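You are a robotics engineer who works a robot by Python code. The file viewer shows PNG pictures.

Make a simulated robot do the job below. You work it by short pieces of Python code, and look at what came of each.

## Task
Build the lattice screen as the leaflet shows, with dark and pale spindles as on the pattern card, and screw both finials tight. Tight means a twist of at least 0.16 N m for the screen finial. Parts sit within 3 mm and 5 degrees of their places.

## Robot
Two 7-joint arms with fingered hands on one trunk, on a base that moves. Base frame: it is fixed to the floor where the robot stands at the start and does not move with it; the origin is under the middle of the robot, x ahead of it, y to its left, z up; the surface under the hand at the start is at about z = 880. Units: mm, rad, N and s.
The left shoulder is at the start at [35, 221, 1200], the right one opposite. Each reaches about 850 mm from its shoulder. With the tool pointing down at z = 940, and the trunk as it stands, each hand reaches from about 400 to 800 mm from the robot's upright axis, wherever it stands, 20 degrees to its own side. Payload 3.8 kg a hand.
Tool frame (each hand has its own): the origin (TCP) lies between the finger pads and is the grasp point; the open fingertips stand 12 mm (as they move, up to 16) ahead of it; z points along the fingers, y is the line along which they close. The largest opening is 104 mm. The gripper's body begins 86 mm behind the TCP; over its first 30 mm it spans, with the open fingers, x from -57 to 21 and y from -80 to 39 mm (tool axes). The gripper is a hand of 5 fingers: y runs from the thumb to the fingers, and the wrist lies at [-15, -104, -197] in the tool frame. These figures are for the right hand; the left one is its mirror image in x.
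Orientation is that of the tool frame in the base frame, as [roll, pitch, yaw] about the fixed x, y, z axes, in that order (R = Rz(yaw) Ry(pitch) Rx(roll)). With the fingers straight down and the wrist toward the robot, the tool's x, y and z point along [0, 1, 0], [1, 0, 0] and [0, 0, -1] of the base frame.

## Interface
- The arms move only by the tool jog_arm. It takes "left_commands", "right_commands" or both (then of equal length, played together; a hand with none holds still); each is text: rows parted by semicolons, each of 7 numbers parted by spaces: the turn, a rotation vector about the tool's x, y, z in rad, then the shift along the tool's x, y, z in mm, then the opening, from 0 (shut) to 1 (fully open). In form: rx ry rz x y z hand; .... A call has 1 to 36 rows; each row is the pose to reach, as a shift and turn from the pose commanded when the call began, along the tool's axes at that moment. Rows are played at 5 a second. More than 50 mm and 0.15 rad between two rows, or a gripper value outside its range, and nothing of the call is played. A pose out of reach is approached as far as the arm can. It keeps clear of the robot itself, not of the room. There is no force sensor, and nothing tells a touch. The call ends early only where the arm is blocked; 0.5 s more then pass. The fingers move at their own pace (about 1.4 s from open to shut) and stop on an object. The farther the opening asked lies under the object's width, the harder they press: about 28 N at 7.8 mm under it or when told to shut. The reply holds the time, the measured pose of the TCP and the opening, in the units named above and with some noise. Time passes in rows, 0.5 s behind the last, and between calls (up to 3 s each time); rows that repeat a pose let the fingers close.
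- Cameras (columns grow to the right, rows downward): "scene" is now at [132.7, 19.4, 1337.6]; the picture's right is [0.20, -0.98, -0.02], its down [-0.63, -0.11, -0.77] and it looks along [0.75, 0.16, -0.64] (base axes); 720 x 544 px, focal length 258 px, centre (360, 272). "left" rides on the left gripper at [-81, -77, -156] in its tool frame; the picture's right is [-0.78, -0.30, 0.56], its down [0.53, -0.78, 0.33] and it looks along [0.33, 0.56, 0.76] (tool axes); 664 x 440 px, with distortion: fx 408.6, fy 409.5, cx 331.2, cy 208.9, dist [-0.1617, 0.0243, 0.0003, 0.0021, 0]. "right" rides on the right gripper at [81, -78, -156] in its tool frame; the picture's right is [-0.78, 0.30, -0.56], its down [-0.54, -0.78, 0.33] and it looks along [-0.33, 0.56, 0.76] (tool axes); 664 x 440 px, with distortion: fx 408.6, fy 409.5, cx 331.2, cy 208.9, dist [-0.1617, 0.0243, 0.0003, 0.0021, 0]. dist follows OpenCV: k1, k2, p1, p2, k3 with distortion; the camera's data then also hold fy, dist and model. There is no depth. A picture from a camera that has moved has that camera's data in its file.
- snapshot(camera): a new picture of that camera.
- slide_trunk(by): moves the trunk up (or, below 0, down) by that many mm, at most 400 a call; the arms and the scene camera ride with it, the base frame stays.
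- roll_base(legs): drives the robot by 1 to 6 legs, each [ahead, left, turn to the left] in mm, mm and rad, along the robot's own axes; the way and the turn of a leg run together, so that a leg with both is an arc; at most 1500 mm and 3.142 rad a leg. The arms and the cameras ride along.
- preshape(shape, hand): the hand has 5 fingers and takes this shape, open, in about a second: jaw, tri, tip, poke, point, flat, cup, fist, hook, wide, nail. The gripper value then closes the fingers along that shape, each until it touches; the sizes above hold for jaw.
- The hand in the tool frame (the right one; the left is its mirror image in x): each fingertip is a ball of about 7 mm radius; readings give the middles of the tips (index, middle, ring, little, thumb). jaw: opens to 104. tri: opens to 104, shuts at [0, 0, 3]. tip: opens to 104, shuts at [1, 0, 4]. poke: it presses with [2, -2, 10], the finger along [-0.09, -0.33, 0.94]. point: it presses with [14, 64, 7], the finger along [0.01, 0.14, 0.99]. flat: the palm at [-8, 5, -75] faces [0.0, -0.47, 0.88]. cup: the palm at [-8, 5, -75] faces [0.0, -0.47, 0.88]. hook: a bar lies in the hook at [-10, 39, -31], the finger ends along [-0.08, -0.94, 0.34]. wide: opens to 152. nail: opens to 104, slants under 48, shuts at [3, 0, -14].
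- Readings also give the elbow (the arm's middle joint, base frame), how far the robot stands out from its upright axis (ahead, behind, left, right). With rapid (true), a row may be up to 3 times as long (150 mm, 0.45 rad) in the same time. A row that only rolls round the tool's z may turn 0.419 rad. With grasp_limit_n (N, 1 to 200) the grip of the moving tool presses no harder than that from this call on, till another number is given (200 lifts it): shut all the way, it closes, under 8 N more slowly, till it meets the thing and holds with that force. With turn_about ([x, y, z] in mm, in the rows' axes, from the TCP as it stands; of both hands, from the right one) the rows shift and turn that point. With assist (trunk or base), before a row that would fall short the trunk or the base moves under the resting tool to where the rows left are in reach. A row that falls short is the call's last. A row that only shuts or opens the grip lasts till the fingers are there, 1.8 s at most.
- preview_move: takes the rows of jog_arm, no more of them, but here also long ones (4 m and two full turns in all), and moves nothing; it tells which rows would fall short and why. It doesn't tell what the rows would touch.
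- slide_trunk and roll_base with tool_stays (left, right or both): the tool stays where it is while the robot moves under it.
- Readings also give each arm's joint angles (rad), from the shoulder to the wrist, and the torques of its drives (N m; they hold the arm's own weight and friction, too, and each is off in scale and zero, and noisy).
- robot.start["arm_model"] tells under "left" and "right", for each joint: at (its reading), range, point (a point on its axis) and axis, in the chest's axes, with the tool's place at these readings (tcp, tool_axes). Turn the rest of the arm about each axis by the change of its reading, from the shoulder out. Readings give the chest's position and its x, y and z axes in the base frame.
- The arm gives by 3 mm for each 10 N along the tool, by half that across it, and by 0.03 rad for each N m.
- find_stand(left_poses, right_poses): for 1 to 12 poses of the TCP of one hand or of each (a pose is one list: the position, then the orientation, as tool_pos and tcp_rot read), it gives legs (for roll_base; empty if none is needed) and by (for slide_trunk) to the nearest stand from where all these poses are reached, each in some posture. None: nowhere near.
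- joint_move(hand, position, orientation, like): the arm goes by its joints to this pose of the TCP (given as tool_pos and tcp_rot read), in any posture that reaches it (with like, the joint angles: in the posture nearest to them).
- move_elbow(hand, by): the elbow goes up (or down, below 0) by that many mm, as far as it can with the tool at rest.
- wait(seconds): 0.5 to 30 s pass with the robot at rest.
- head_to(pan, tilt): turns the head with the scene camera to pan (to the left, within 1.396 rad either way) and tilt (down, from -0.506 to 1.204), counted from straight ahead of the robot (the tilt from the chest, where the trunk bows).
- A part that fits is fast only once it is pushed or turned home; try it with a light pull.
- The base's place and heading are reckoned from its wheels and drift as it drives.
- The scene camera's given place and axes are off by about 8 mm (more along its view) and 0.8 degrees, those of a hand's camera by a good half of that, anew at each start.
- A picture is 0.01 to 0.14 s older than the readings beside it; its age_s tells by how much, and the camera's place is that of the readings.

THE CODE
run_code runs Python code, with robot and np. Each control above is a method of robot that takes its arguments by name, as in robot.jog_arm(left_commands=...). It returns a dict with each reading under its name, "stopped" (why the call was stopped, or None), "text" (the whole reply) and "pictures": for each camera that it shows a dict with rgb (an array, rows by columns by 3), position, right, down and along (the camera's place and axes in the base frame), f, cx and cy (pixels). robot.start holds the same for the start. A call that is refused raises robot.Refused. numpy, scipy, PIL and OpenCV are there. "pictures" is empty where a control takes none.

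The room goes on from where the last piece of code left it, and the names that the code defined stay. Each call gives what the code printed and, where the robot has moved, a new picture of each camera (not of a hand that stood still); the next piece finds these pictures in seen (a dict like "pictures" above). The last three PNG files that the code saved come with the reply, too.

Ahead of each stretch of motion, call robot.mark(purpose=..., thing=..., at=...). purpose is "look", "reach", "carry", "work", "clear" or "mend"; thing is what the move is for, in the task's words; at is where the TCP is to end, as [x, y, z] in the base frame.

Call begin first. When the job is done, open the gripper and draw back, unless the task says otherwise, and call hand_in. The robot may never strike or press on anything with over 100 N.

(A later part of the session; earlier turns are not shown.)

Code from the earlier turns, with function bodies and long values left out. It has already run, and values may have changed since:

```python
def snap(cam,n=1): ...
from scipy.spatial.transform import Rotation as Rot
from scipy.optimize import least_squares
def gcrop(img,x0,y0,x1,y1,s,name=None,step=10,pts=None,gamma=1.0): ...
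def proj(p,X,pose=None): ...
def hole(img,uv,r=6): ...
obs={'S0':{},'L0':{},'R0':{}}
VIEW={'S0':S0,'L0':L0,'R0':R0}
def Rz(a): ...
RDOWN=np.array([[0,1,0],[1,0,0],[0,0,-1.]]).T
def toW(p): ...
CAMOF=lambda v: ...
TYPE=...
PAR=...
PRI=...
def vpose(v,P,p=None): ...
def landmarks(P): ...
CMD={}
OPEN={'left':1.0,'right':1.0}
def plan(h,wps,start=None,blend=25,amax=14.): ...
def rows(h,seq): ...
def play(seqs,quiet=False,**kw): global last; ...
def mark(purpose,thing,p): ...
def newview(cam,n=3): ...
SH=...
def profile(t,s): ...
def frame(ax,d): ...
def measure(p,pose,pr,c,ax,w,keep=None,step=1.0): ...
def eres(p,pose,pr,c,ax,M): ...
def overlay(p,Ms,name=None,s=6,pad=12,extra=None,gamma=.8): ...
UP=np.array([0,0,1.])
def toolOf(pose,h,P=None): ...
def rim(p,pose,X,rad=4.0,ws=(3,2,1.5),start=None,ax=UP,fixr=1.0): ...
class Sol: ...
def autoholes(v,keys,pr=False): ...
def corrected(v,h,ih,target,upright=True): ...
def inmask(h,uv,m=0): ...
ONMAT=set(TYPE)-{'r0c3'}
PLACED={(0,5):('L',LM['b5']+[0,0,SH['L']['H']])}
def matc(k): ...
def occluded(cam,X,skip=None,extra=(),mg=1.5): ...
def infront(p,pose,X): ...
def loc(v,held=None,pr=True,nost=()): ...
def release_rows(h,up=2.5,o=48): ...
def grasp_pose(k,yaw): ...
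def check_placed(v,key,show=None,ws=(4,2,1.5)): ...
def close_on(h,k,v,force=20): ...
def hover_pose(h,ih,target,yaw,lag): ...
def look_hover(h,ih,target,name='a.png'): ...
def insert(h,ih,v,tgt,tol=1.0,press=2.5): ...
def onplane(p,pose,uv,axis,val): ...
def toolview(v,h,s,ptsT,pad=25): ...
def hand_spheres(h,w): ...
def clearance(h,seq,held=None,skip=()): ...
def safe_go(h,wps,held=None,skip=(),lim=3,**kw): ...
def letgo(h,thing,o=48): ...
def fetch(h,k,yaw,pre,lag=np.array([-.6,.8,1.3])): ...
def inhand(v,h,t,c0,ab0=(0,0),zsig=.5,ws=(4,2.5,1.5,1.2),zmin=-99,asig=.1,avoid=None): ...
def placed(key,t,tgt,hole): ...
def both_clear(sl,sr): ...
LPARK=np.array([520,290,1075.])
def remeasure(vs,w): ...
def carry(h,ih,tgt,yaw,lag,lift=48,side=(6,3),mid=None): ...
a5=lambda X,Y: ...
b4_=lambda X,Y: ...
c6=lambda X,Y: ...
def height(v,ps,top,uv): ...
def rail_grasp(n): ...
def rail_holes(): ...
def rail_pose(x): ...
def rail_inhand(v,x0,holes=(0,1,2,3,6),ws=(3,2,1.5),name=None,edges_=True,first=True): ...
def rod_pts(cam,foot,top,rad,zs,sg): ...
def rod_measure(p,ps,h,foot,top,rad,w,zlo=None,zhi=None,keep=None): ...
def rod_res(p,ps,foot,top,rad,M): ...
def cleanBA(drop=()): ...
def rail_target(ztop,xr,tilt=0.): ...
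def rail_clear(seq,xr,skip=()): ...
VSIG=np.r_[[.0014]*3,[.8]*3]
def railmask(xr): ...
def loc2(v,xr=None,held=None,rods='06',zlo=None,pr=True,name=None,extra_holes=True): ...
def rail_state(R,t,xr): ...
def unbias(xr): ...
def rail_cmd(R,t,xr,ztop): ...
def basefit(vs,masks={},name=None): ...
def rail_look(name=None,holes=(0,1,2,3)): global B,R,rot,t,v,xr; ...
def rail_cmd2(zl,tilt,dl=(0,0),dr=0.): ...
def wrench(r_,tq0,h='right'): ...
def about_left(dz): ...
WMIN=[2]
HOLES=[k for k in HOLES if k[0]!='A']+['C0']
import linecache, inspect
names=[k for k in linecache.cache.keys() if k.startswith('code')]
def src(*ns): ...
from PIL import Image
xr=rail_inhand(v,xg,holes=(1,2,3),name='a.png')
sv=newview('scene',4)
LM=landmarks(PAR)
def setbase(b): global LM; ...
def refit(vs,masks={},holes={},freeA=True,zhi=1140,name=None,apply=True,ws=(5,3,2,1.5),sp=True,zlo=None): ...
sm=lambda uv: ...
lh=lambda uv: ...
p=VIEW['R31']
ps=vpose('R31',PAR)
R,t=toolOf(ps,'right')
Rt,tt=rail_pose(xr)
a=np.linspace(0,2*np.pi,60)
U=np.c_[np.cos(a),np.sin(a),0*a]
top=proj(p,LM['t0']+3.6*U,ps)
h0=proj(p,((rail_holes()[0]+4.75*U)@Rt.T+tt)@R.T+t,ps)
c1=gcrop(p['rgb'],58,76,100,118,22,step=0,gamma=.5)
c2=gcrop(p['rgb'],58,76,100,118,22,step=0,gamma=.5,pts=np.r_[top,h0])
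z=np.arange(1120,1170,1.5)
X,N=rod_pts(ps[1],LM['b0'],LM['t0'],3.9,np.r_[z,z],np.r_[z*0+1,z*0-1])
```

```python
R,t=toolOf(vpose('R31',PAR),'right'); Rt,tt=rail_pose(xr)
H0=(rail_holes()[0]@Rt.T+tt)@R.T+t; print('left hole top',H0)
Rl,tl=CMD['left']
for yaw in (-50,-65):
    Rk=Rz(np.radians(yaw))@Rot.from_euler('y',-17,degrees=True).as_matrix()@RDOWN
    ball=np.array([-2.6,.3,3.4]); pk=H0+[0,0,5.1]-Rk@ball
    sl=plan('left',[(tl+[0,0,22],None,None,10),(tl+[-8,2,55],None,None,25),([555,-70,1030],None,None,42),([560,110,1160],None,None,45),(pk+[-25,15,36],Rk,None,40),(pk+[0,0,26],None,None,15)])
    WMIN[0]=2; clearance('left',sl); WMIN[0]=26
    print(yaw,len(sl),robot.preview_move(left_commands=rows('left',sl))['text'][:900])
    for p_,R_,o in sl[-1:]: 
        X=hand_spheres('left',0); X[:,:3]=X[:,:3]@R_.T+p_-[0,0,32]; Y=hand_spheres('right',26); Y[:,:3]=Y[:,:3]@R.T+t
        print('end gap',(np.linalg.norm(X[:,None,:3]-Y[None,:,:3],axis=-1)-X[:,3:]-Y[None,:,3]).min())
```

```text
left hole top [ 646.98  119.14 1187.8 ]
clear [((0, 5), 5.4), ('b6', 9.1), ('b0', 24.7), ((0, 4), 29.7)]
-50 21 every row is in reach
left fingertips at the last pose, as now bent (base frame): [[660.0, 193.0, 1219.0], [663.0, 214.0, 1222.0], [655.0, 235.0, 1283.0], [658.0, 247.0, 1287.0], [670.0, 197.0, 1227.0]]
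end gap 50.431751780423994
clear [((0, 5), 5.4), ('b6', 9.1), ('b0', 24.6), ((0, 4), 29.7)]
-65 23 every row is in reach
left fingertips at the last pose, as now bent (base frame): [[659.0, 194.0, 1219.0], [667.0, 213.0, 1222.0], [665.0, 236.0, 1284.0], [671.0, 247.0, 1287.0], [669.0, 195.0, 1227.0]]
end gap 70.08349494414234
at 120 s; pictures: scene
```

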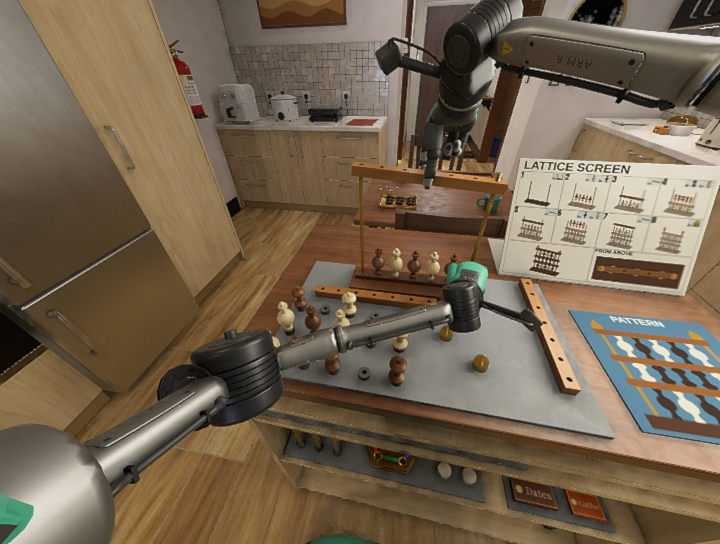

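```python
Rc,tc=CMD['right']; pn=tc+[1.1,1.0,.3]
mark('mend','first rail',pn)
r=play({'right':[(pn,Rc,36/104),(pn,Rc,0)]},grasp_limit_n=28); print(r['right_fingertips'])
yaw=-50; Rk=Rz(np.radians(yaw))@Rot.from_euler('y',-17,degrees=True).as_matrix()@RDOWN; pk=H0+[0,0,5.1]-Rk@ball
sl=plan('left',[(tl+[0,0,22],None,None,10),(tl+[-8,2,55],None,None,25),([555,-70,1030],None,None,42),([560,110,1160],None,None,45),(pk+[-25,15,36],Rk,None,40),(pk+[0,0,24],None,None,15)])
mark('mend','first rail',pk)
r=play({'left':sl},grasp_limit_n=200)
r=robot.preshape(shape='poke',hand='left'); last=r; print(r['text'])
v=newview('right'); xr=rail_inhand(v,np.r_[0,1.85,-6.3,xr[3:]],holes=(1,2,3)); R,t=loc2(v,xr); B,rot=rail_state(R,t,unbias(xr))
```

```text
right at [ 648.52   -8.79 1171.5 ] err [ 0.02 -1.79 -0.7 ] rot [-0.19 -0.16  0.08] w 18.1 q [ 2.01  0.23 -1.63  1.08 -1.76  1.26 -2.22]
[[8.8, 17.1, 4.1], [-8.0, 17.9, 4.5], [-25.3, -7.0, -59.9], [-34.4, -7.0, -66.2], [-0.3, -15.4, 2.1]]
left at [ 647.07  121.91 1220.9 ] err [-1.08  0.12  0.84] rot [-0.17  0.3  -0.15] w 0.0 q [ 1.53  0.49 -0.69  1.15  1.41 -1.36 -0.35]
clock: 128.5
left_tool_pos: [662.1, 202.8, 1221.0]
left_tcp_rot: [2.844, 0.005, 1.065]
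left_grip_width: 0.0
left_shape: poke
left_fingertips: [[-2.2, 4.8, 3.6], [9.0, -4.2, -42.1], [24.1, -6.8, -48.6], [38.5, -8.8, -54.7], [-12.0, 1.2, -39.6]]
left_joint angles: [1.531, 0.496, -0.688, 1.155, 1.408, -1.363, -0.353]
left_joint torques: [18.02, 0.61, 5.8, 2.41, 0.5, 0.83, -0.14]
left_elbow: [263.3, 279.5, 1187.1]
right_tool_pos: [710.8, 81.1, 1170.6]
right_tcp_rot: [3.105, -0.072, 1.939]
right_grip_width: 16.4
right_shape: tri
right_fingertips: [[10.1, 15.9, 3.7], [-6.6, 16.5, 3.2], [-24.7, -4.2, -67.0], [-36.1, -4.9, -71.0], [1.0, -16.1, 2.3]]
right_joint angles: [2.03, 0.229, -1.665, 1.082, -1.731, 1.241, -2.217]
right_joint torques: [20.76, 1.46, 8.03, -1.85, -0.68, -0.61, 0.08]
right_elbow: [482.0, -278.1, 1301.7]
trunk travel left (down, up): [-273.0, 184.0]
robot x, y, heading: [102.0, -143.1, 0.358]
stands out: [705.0, 361.0, 420.0, 358.0]
chest position: [98.9, -146.7, 1202.4]
chest axes: [[0.9321, 0.3512, -0.0889], [-0.3526, 0.9358, 0.0001], [0.0833, 0.0313, 0.996]]
head pan, tilt: [0.201, 0.611]
R32 rail in hand [ 1.46  0.17 -7.04] [ 0.77  0.47 -0.39] sd [0.04 0.07 0.13] [0.15 0.1  0.05] hole err [ 0.07  0.    0.01 -0.12  0.01 -0.18]
R32 ['A2', 'A3', 'A4', 'A5', 'C0'] [] [('0', 129, 0.18), ('6', 107, 0.13)] worst px 0.23 
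   tool [ 648.64   -9.33 1170.6 ] sd [0.13 0.13 0.24] -cmd [ 0.14 -2.33 -1.6 ] rot-cmd [-0.16 -0.21  0.25] dv [ 0.08  0.   -0.11] [ 0.18  1.39 -0.14]
lower mouths - rod tops: left [  0.52  -0.05 -13.55] right [  0.57   0.73 -33.6 ] rail rot [ 4.51 -1.76 -0.06]
at 129 s; pictures: scene, right, left
```

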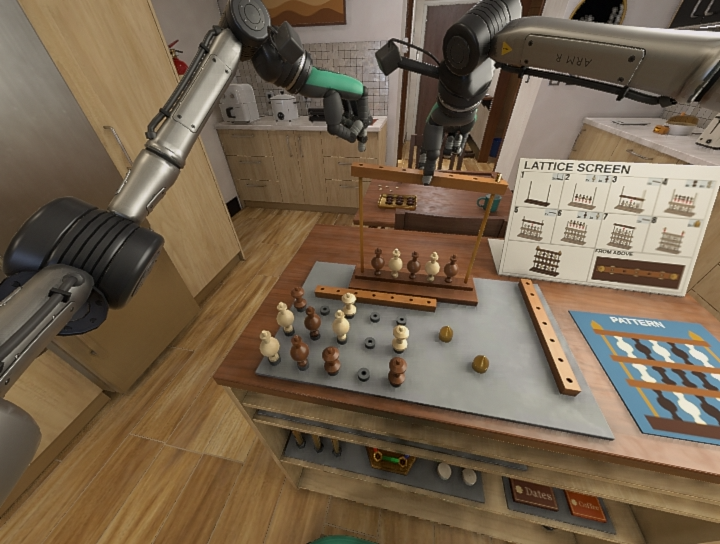

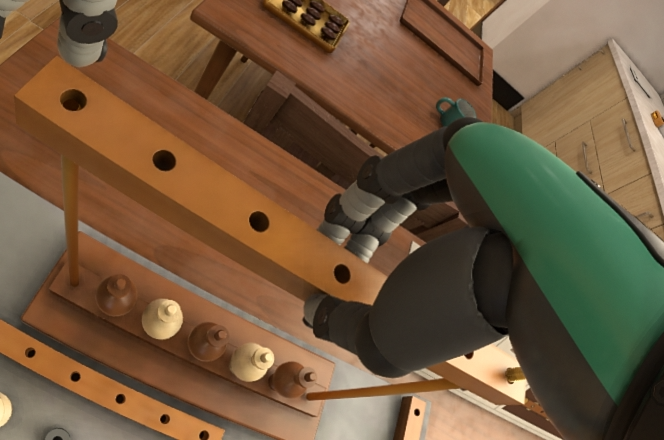

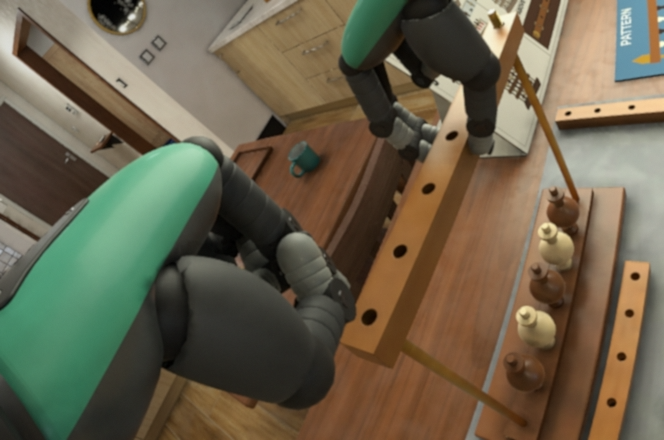

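```python
OPEN['left']=1.0; tqL=np.array(last['left_joint torques']); tqR=np.array(last['right_joint torques'])
H0=(rail_holes()[0]@rail_pose(xr)[0].T+xr[:3])@R.T+t
vL=newview('left'); 
rmL=lambda uv:(uv[:,0]<520)&(uv[:,0]>330)&(uv[:,1]<(365-(uv[:,0]-390)*1.6))
PAR.setdefault('v'+vL,np.zeros(6)); x=refit([vL,v],masks={vL:lambda uv:uv[:,0]<415,v:railmask(xr)},holes={vL:['A2','A3','A4','A5','A6','C0','C1']},name='a.png',zhi=1120)
RL_,tL_=toolOf(vpose(vL,PAR),'left'); R,t=toolOf(vpose(v,PAR),'right'); H0=(rail_holes()[0]@rail_pose(xr)[0].T+xr[:3])@R.T+t
bl=RL_@np.array(last['left_fingertips'][0])+tL_; print('left tool',tL_,tL_-CMD['left'][1],'ball',bl,'hole',H0, 'hole in left view',proj(VIEW[vL],H0,vpose(vL,PAR)),hole(VIEW[vL]['rgb'],np.array([369.,317]),13)[0])
B,rot=rail_state(R,t,unbias(xr))
ps=vpose(v,PAR); d=bl-ps[1]; d/=np.linalg.norm(d); e1,e2=frame(d,np.array([1,0,0.]))
gcrop(VIEW[v]['rgb'],30,0,140,125,8,'b.png',step=0,gamma=.8,pts=proj(VIEW[v],bl+7*(np.outer(np.cos(a),e1)+np.outer(np.sin(a),e2)),ps));
```

```text
out A2
base [650.51  -8.27] -90.01 change [ 1.91 -1.14] -0.66 sd [0.31 0.37] 0.08 | A [578.81  77.28] -90.07
   L27 [ 0.3   0.01 -0.18] [-0.19 -0.02 -1.71] [('0', 104, 0.25), ('6', 129, 0.15)]
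   R32 [0.06 0.01 0.04] [1.85 2.42 2.61] [('0', 101, 0.21), ('6', 106, 0.16)]
left tool [ 645.57  122.05 1222.04] [-2.58  0.26  1.98] ball [ 647.51  116.29 1220.06] hole [ 648.52  116.51 1186.23] hole in left view [[373.66 313.08]] [368.82 316.7 ]
lower mouths - rod tops: left [ -1.37  -1.55 -15.08] right [  1.1   -0.72 -35.46] rail rot [ 4.58 -1.82  0.48]
at 129 s; pictures: a.png, b.png
```

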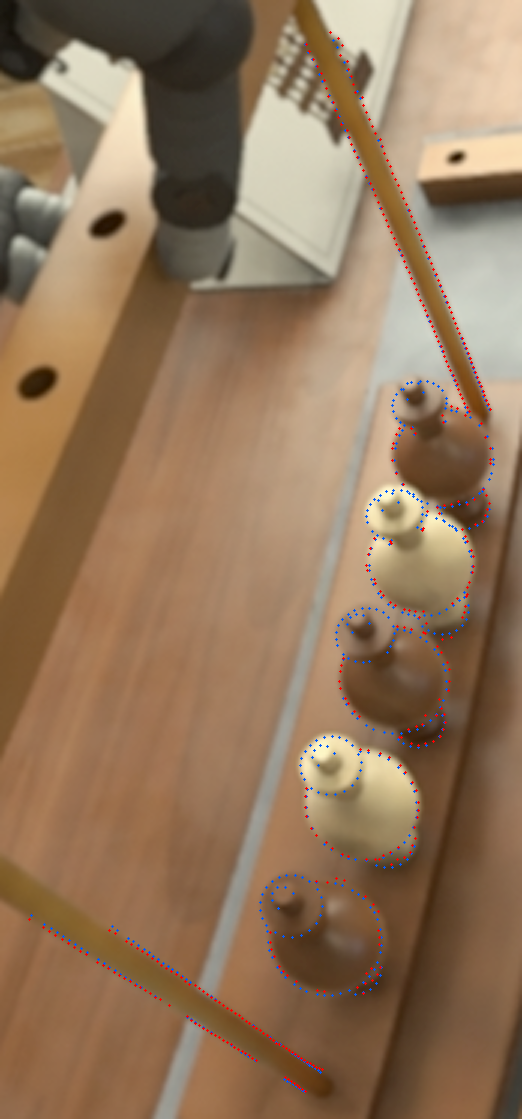

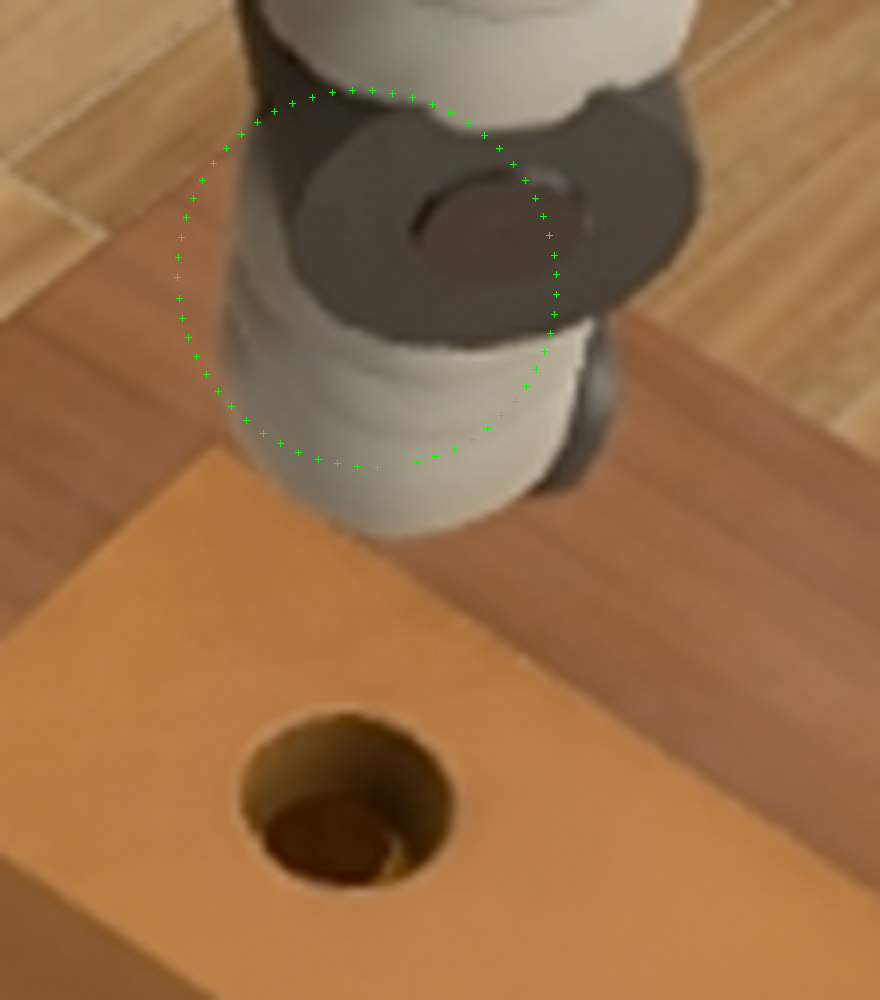

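```python
PAR['A']=np.array([577.24,79.47,np.radians(-89.79)]); setbase([648.6,-7.13,np.radians(-89.34)])
PAR['v'+v]=np.zeros(6); R,t=loc2(v,xr); H0=(rail_holes()[0]@rail_pose(xr)[0].T+xr[:3])@R.T+t; print(H0)
PAR['v'+vL]=np.zeros(6); ps=vpose(vL,PAR); p=VIEW[vL]
for k,c in obs[vL].items(): print(k,c,proj(p,LM[k],ps)[0]-c)
print(proj(p,H0,ps))
z=np.arange(925,1180,6.); P_=[proj(p,rod_pts(ps[1],LM['b'+i],LM['t'+i],3.9,np.r_[z,z],np.r_[z*0+1,z*0-1])[0],ps) for i in '06']
Hw=(rail_holes()@rail_pose(xr)[0].T+xr[:3])@R.T+t
gcrop(p['rgb'],330,0,664,440,4,'a.png',step=0,gamma=.8,pts=np.r_[P_[0],P_[1],proj(p,np.array([LM[k] for k in obs[vL]]),ps),proj(p,Hw,ps)]);
```

```text
R32 ['A2', 'A3', 'A4', 'A5', 'C0'] [] [('0', 129, 0.19), ('6', 107, 0.13)] worst px 0.23 
   tool [ 648.64   -9.32 1170.6 ] sd [0.13 0.13 0.24] -cmd [ 0.14 -2.32 -1.6 ] rot-cmd [-0.16 -0.21  0.25] dv [ 0.08  0.   -0.11] [ 0.18  1.4  -0.13]
[ 647.04  119.16 1187.75]
A3 [611.14 402.06] [2.69 0.2 ]
A4 [621.08 356.12] [2.26 0.1 ]
A5 [628.97 312.82] [ 2.01 -0.  ]
A6 [634.74 275.87] [1.75 0.02]
C0 [568.27 117.04] [ 0.39 -3.36]
C1 [597.16 114.34] [ 0.77 -3.65]
[[372.56 315.73]]
at 129 s; pictures: a.png
```

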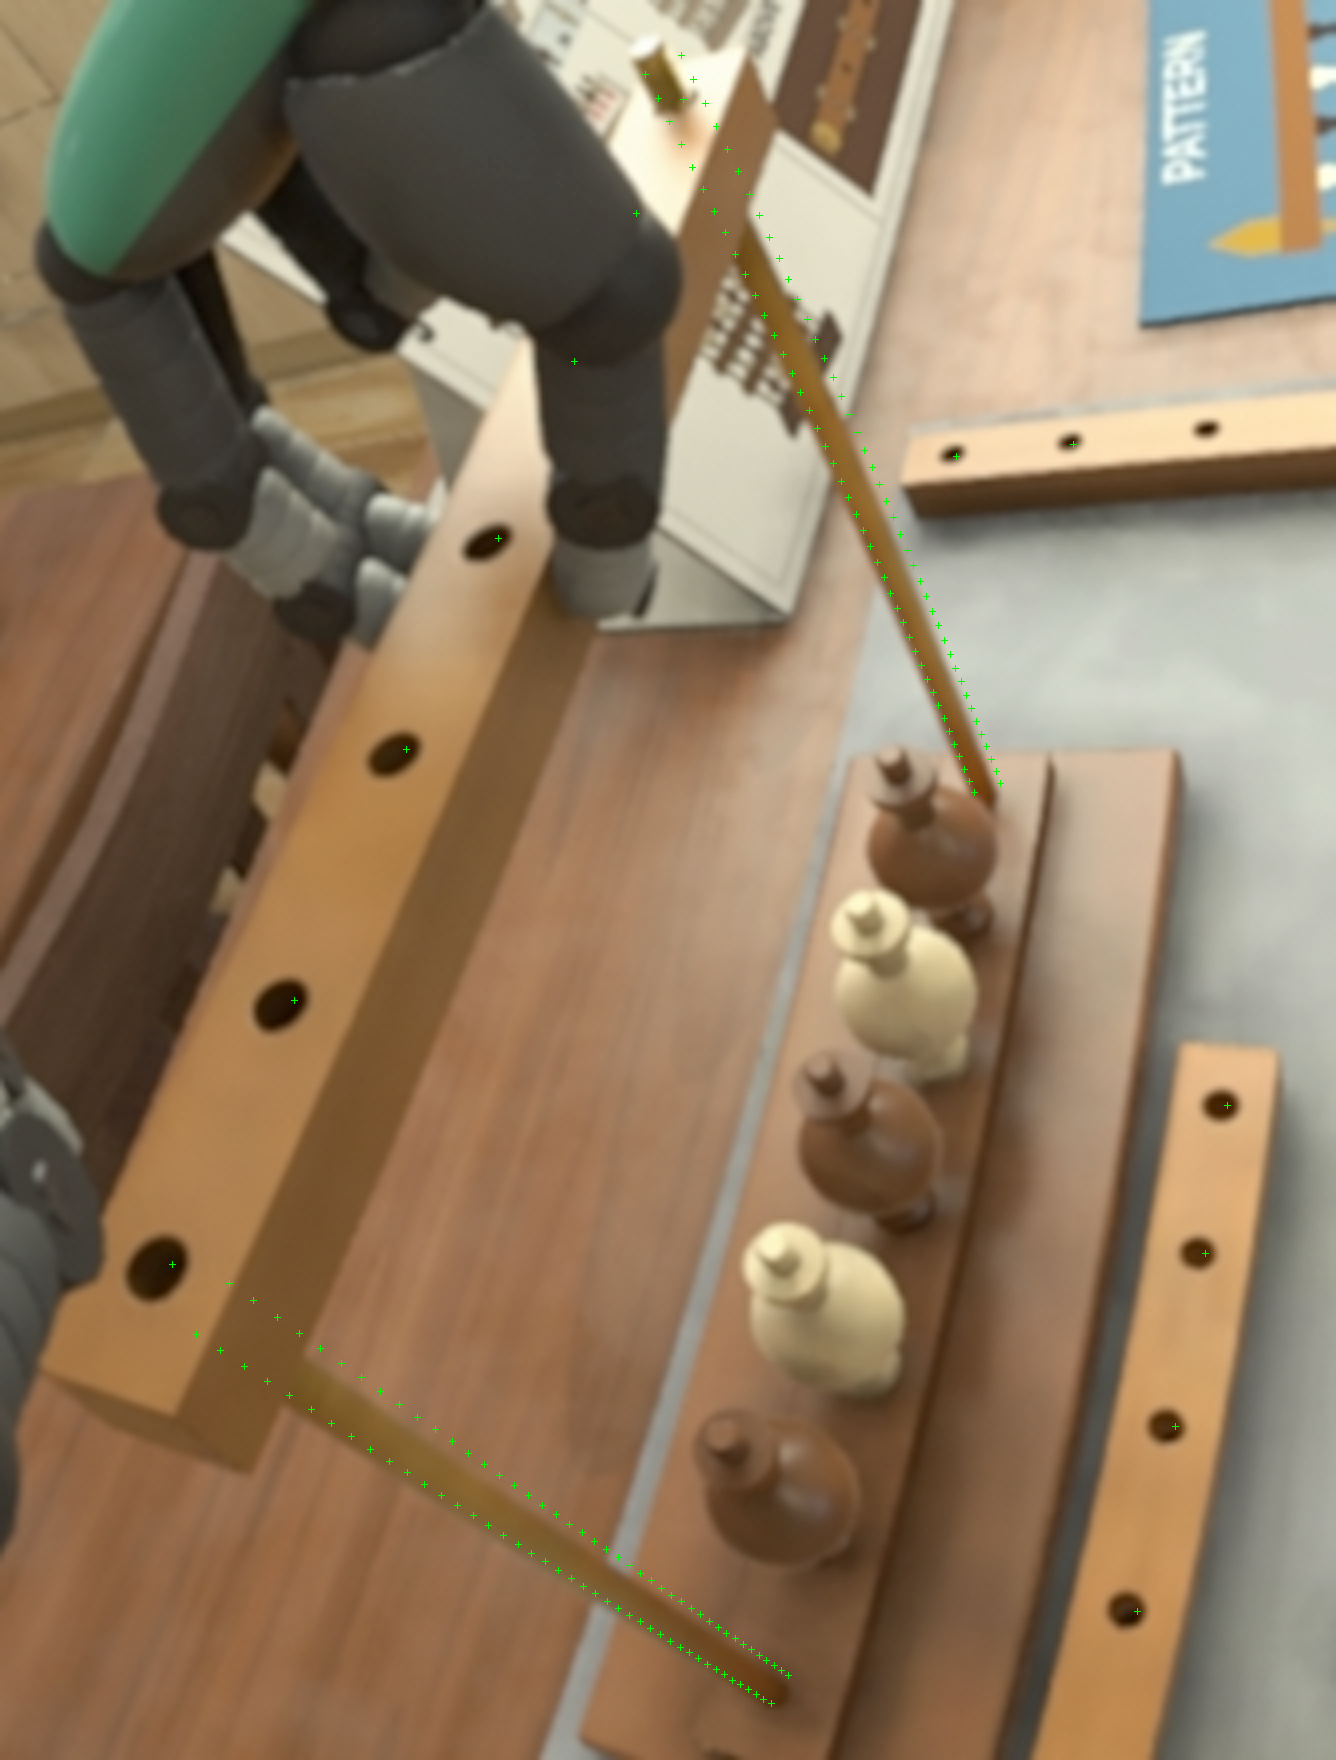

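```python
p=VIEW[vL]; ps=vpose(vL,PAR)
for k,uv in (('C0',(567.7,113)),('C1',(597,110)),('C2',(631,107))):
    c=hole(p['rgb'],np.array(uv,float),4)[0]; c2=rim(p,ps,LM[k],rad=4.72 if k=='C0' else 4.38,start=c,ws=(1.2,1.),fixr=5)[0]; obs[vL][k]=c2; print(k,c,c2)
sv=newview('scene',4)
x=refit([vL,v,sv],masks={vL:lambda uv:uv[:,0]<415,v:railmask(xr),sv:lambda uv:uv[:,1]<200},holes={sv:['A0','A1','A3','A4','A5','A6']+['C%d'%i for i in range(7)]},zhi=1120)
RL_,tL_=toolOf(vpose(vL,PAR),'left'); R,t=toolOf(vpose(v,PAR),'right'); Hw=(rail_holes()@rail_pose(xr)[0].T+xr[:3])@R.T+t; H0=Hw[0]
bl=RL_@np.array(last['left_fingertips'][0])+tL_; print('left tool',tL_,tL_-CMD['left'][1],'ball',bl,'hole',H0)
for i in range(4):
    uv=proj(p,Hw[i],vpose(vL,PAR))[0]; c=rim(p,vpose(vL,PAR),Hw[i],rad=4.72 if i==0 else 4.38,start=hole(p['rgb'],uv,11)[0],ws=(2,1.5),fixr=5)[0]; print(i,uv-c)
B,rot=rail_state(R,t,unbias(xr))
print('ball in right view',proj(VIEW[v],bl,vpose(v,PAR)),'seen about',(30+402/8,355/8))
```

```text
C0 [567.66 113.07] [567.66 113.07]
C1 [597.01 110.07] [596.98 110.06]
C2 [631.23 106.81] [631.16 106.84]
base [649.28  -6.71] -89.51 change [0.68 0.42] -0.17 sd [0.25 0.24] 0.06 | A [577.8   79.69] -89.89
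   L27 [-0.13  0.01 -0.01] [ 1.71 -0.48  0.1 ] [('0', 116, 0.22), ('6', 128, 0.09)]
   R32 [ 0.02  0.02 -0.07] [0.18 0.61 0.15] [('0', 123, 0.19), ('6', 106, 0.09)]
   S12 [0.21 0.17 0.15] [-1.33 -0.63 -0.27] [('0', 129, 0.33), ('6', 130, 0.27)]
left tool [ 645.49  121.52 1219.58] [-2.66 -0.27 -0.48] ball [ 647.45  115.79 1217.55] hole [ 647.81  119.35 1187.79]
0 [-1.03 -0.8 ]
1 [-0.92 -1.05]
2 [-0.82 -1.11]
3 [-0.6  -1.08]
lower mouths - rod tops: left [  0.23  -0.29 -13.52] right [  0.7    0.5  -33.52] rail rot [ 4.5  -1.74  0.04]
ball in right view [[85.01 48.44]] seen about (80.25, 44.375)
at 129 s; pictures: none, as the robot has not moved
```

```python
Rl,tl=CMD['left']; TK=tl+[.2,1.8,-25]
mark('mend','first rail',TK)
r=play({'left':[(TK+[0,0,d],Rl,1) for d in (19,11,5,1.5,-1.5,-5,-8.5,-12,-14)]}); wrench(r,tqL,'left'); wrench(r,tqR); print(r['left_fingertips'],r['right_fingertips'])
v=newview('right'); xr=rail_inhand(v,xr,holes=(1,2,3)); R,t=loc2(v,xr); B,rot=rail_state(R,t,unbias(xr))
```

```text
left at [ 645.96  124.05 1192.9 ] err [-2.38  0.46 11.84] rot [-0.53 -0.52  0.13] w 0.0 q [ 1.47  0.54 -0.7   1.22  1.43 -1.3  -0.36]
hand exerts F [ -1.81  -0.29 -18.74] M [-0.01  0.08 -0.04] sd [1.31 0.89 0.95 0.19 0.23 0.19]
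hand exerts F [-2.52  0.16  1.27] M [-0.09  0.05  0.  ] sd [1.34 0.99 0.91 0.19 0.26 0.14]
[[-2.5, 0.3, 3.1], [9.0, -3.8, -46.9], [25.4, -6.7, -55.6], [37.9, -7.3, -61.9], [-5.7, -2.5, -40.5]] [[10.2, 17.5, 3.6], [-6.6, 16.5, 3.2], [-24.7, -4.2, -67.0], [-36.1, -4.9, -71.0], [1.0, -16.1, 2.3]]
R33 rail in hand [ 1.48  0.36 -6.87] [ 0.26  0.37 -0.33] sd [0.04 0.07 0.13] [0.15 0.17 0.08] hole err [ 0.09 -0.01 -0.   -0.12  0.   -0.12]
R33 ['A2', 'A3', 'A4', 'A5', 'C0'] [] [('0', 126, 0.21), ('6', 107, 0.08)] worst px 0.16 
   tool [ 649.03   -9.11 1170.48] sd [0.12 0.13 0.25] -cmd [ 0.53 -2.11 -1.72] rot-cmd [-0.17 -0.25  0.17] dv [ 0.07 -0.03 -0.13] [ 1.1  -0.31  0.04]
lower mouths - rod tops: left [  0.53  -0.26 -14.08] right [  0.75   0.49 -33.63] rail rot [ 4.4  -2.32 -0.04]
at 131 s; pictures: scene, left
```

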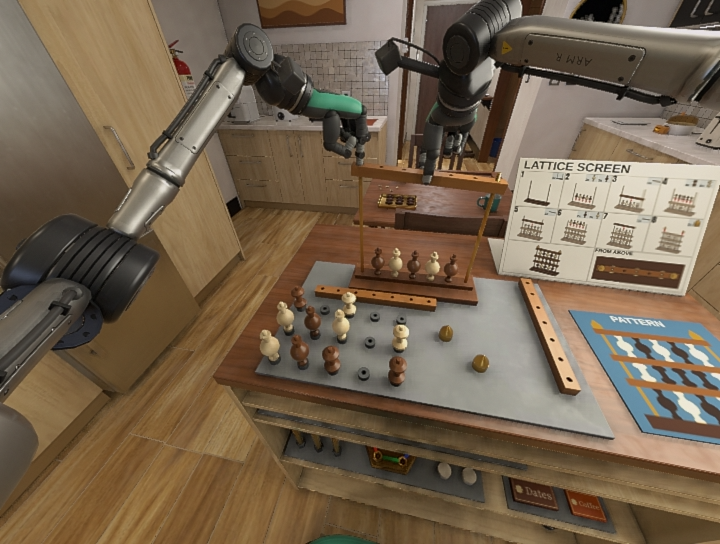

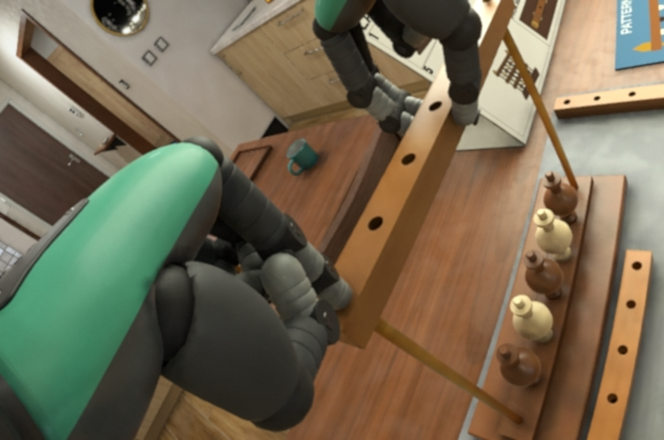

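```python
Hw=(rail_holes()@rail_pose(xr)[0].T+xr[:3])@R.T+t; H0=Hw[0]; ps=vpose(v,PAR)
def ballpts(c,ps,r_=7):
    d=c-ps[1]; d/=np.linalg.norm(d); e1,e2=frame(d,np.array([1,0,0.])); return c+r_*(np.outer(np.cos(a),e1)+np.outer(np.sin(a),e2))
vL=newview('left'); PAR['v'+vL]=PAR['vL27'].copy(); obs[vL]={}; x=refit([vL],masks={vL:lambda uv:uv[:,0]<415},holes={vL:['A3','A4','A5','A6']},zhi=1120,apply=False); PAR['v'+vL]=x[6:12]
psl=vpose(vL,PAR); RL_,tL_=toolOf(psl,'left'); bl=RL_@np.array(last['left_fingertips'][0])+tL_; print(bl,H0)
c1=gcrop(VIEW[v]['rgb'],30,40,130,135,9,step=0,gamma=.8,pts=proj(VIEW[v],np.r_[ballpts(H0+[0,0,5.1],ps)[::2],H0+4.75*U[::4]],ps))
c2=gcrop(VIEW[vL]['rgb'],290,250,390,345,9,step=0,gamma=.7,pts=proj(VIEW[vL],np.r_[ballpts(H0+[0,0,5.1],psl)[::2],H0+4.75*U[::4]],psl))
Image.fromarray(np.concatenate([c1,c2],1)).save('a.png')
c1=gcrop(VIEW['R32']['rgb'],0,60,200,200,4,step=0,gamma=.8);c2=gcrop(VIEW['R33']['rgb'],0,60,200,200,4,step=0,gamma=.8); Image.fromarray(np.concatenate([c1,c2],1)).save('b.png')
```

```text
base [649.75  -5.87] -89.64 change [0.47 0.84] -0.14 sd [0.87 0.81] 0.12 | A [578.54  80.47] -90.07
   L28 [-0.03  0.02  0.01] [0.26 0.04 0.12] [('0', 114, 0.21), ('6', 126, 0.1)]
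[ 645.58  121.16 1190.33] [ 647.91  119.42 1187.22]
at 131 s; pictures: a.png, b.png
```

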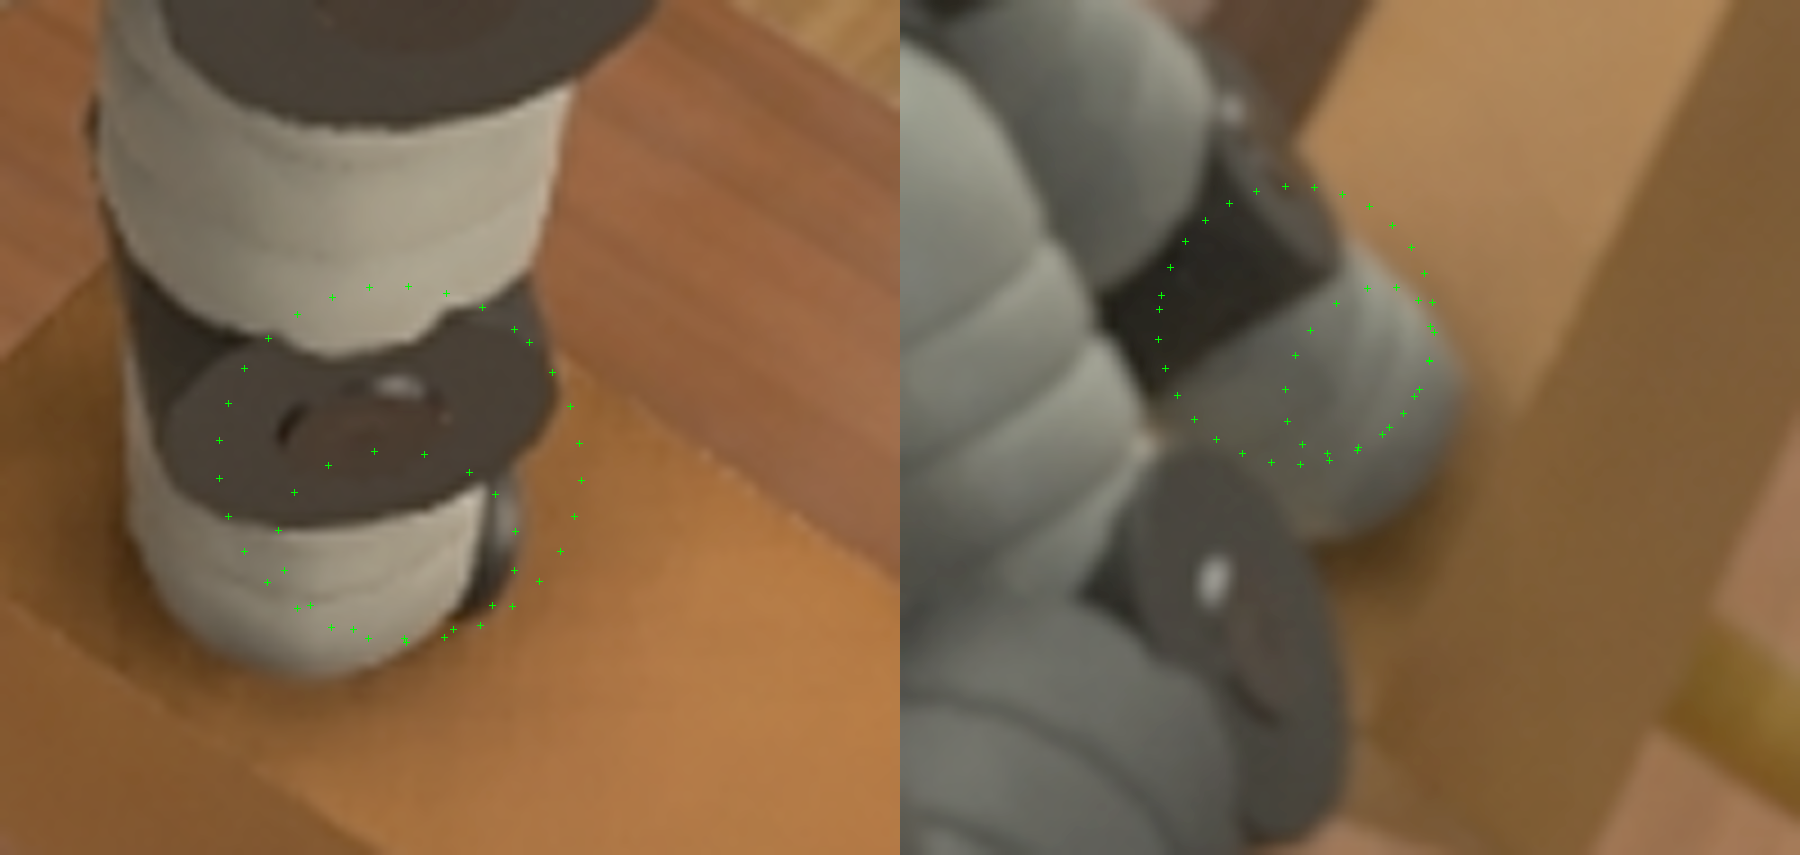

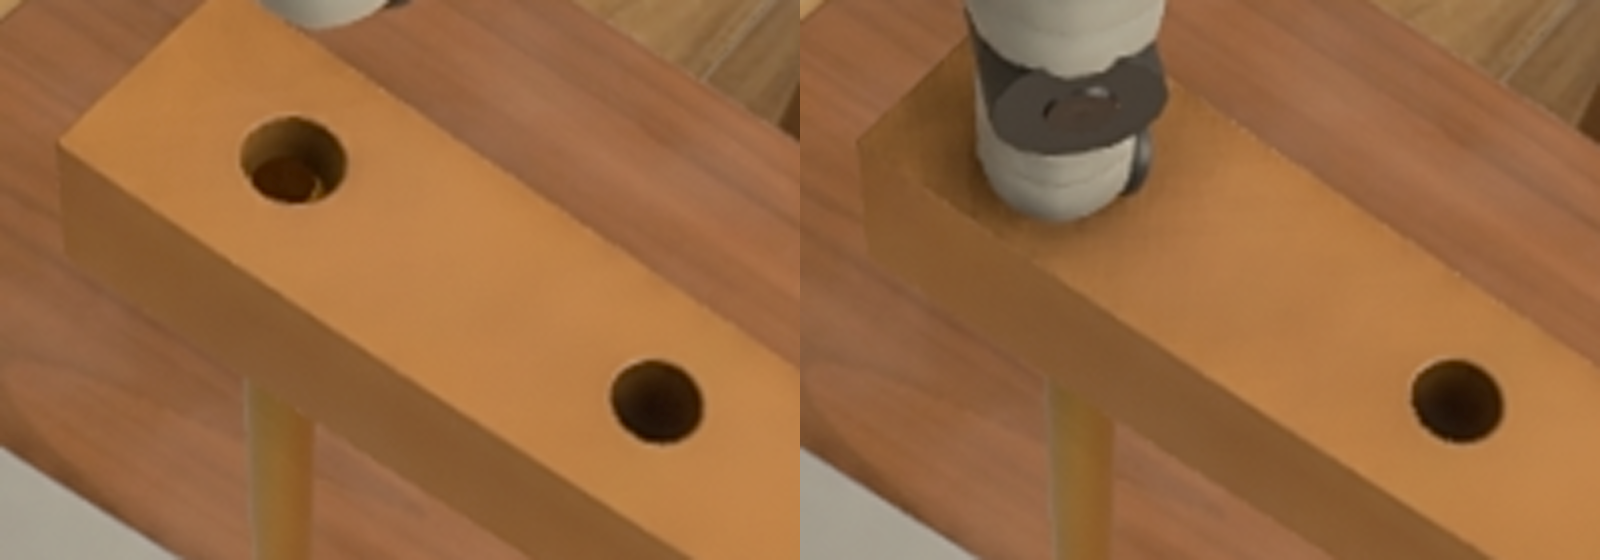

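```python
Rl,tl=CMD['left']
r=play({'left':[(tl+np.array([1.,-1.,-12])*u,Rl,1) for u in (.25,.5,.7,.85,1)]}); wrench(r,tqL,'left'); wrench(r,tqR); print(r['left_fingertips'],r['right_fingertips'])
v=newview('right'); xr=rail_inhand(v,xr,holes=(1,2,3)); R,t=loc2(v,xr); B,rot=rail_state(R,t,unbias(xr))
c1=gcrop(VIEW['R33']['rgb'],0,40,200,200,4,step=0,gamma=.8);c2=gcrop(VIEW[v]['rgb'],0,40,200,200,4,step=0,gamma=.8); Image.fromarray(np.concatenate([c1,c2],1)).save('b.png')
```

```text
left at [ 645.94  125.13 1192.8 ] err [-3.4   2.53 23.74] rot [-1.08 -1.28  0.13] w 0.0 q [ 1.45  0.55 -0.7   1.24  1.43 -1.28 -0.36]
hand exerts F [ -2.7   -3.37 -35.03] M [-0.1  -0.16  0.05] sd [1.31 0.89 0.95 0.19 0.23 0.19]
hand exerts F [-6.94  0.53  4.32] M [-0.08  0.08  0.05] sd [1.34 0.99 0.91 0.19 0.26 0.14]
[[-1.5, 1.8, 3.1], [9.0, -3.8, -46.9], [25.4, -6.7, -55.6], [37.9, -7.3, -61.9], [-5.7, -2.5, -40.5]] [[10.2, 17.5, 3.6], [-6.6, 16.5, 3.2], [-24.7, -4.2, -67.0], [-36.1, -4.9, -71.0], [1.1, -16.0, 1.3]]
R34 rail in hand [ 1.47  0.51 -6.65] [-0.37  0.46 -0.33] sd [0.04 0.07 0.13] [0.15 0.17 0.08] hole err [ 0.1  -0.01  0.02 -0.16  0.   -0.13]
R34 ['A2', 'A3', 'A4', 'A5', 'C0'] [] [('0', 128, 0.2), ('6', 107, 0.08)] worst px 0.16 
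   tool [ 648.71   -9.12 1170.65] sd [0.12 0.13 0.24] -cmd [ 0.21 -2.12 -1.55] rot-cmd [-0.24 -0.38  0.15] dv [ 0.01 -0.12 -0.11] [ 0.36  0.15 -0.04]
lower mouths - rod tops: left [  0.64  -0.24 -14.04] right [  0.83   0.52 -33.71] rail rot [ 4.44 -3.08 -0.08]
at 132 s; pictures: scene, b.png
```

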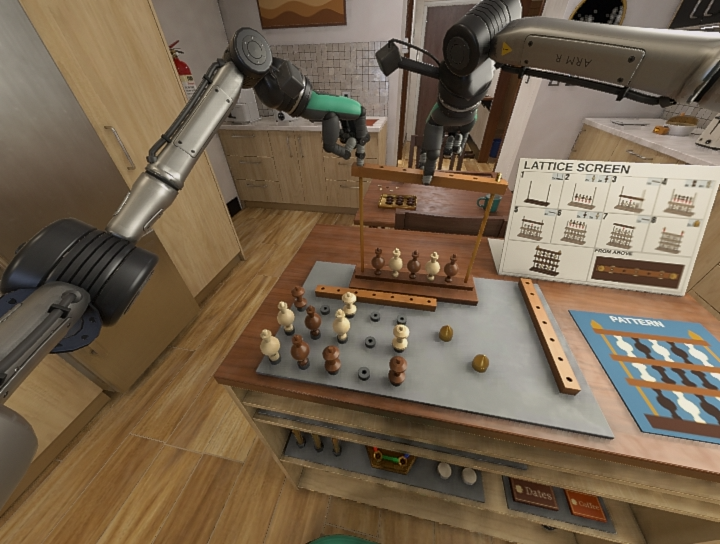

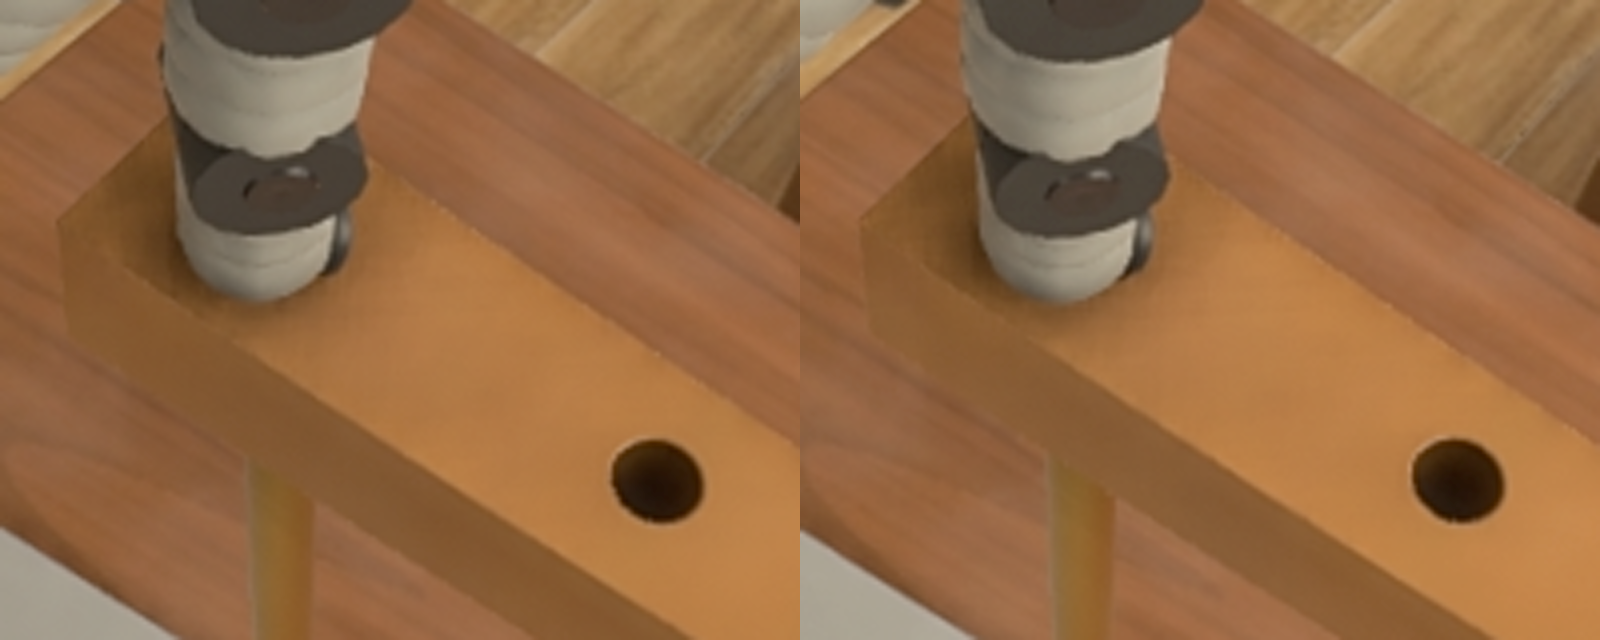

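```python
Rc,tc=CMD['right']; pv=tc+Rc@np.array([0,.4,3.])
def rolled(deg,d=(0,0,0)):
    Q=Rot.from_euler('y',deg,degrees=True).as_matrix(); return (pv+Q@(tc-pv)+d,Q@Rc,0)
mark('mend','first rail',tc)
r=play({'right':[rolled(x) for x in (1,2,3,4,5)]}); wrench(r,tqL,'left'); wrench(r,tqR); print(r['left_fingertips'],r['right_fingertips'],toW(np.array(r['left_tool_pos'])))
v=newview('right'); xr=rail_inhand(v,xr,holes=(1,2,3)); R,t=loc2(v,xr); B,rot=rail_state(R,t,unbias(xr))
gcrop(VIEW[v]['rgb'],0,40,200,220,5,'b.png',step=0,gamma=.8);
```

```text
right at [ 647.69   -7.62 1171.  ] err [-1.07 -0.62 -1.23] rot [-0.01 -0.23  0.04] w 13.5 q [ 2.02  0.16 -1.64  0.93 -1.66  1.3  -2.32]
hand exerts F [ 7.68  7.24 -8.37] M [-0.27 -0.08 -0.06] sd [1.32 0.9  0.93 0.19 0.23 0.19]
hand exerts F [-5.6  -3.9   5.95] M [ 0.14 -0.07 -0.02] sd [1.32 0.95 0.95 0.19 0.27 0.12]
[[-3.2, -2.3, 1.6], [9.0, -3.8, -46.9], [25.4, -6.7, -55.6], [37.9, -7.3, -61.9], [-5.7, -2.5, -40.5]] [[9.9, 16.1, 5.6], [-10.7, 15.6, 4.5], [-24.7, -4.2, -67.0], [-35.5, -5.9, -69.8], [0.7, -12.6, 2.8]] [ 644.15  118.21 1176.3 ]
R35 rail in hand [ 2.25  1.58 -5.81] [ 0.98 -9.04  0.41] sd [0.07 0.09 0.19] [0.2  0.18 0.08] hole err [ 0.21 -0.01 -0.05 -0.22 -0.   -0.01]
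R35 ['A2', 'A3', 'A4', 'A5', 'A6', 'C0', 'C1'] [] [('0', 113, 0.25), ('6', 80, 0.22)] worst px 0.19 
   tool [ 648.68   -7.52 1169.87] sd [0.14 0.15 0.23] -cmd [-0.09 -0.52 -2.36] rot-cmd [-0.11 -0.21  0.38] dv [ 0.04 -0.03 -0.19] [-0.05  1.56  0.26]
lower mouths - rod tops: left [  0.91  -1.18 -36.62] right [ -0.79  -0.22 -14.42] rail rot [-4.99  3.41 -0.53]
at 134 s; pictures: scene, right, left, b.png
```

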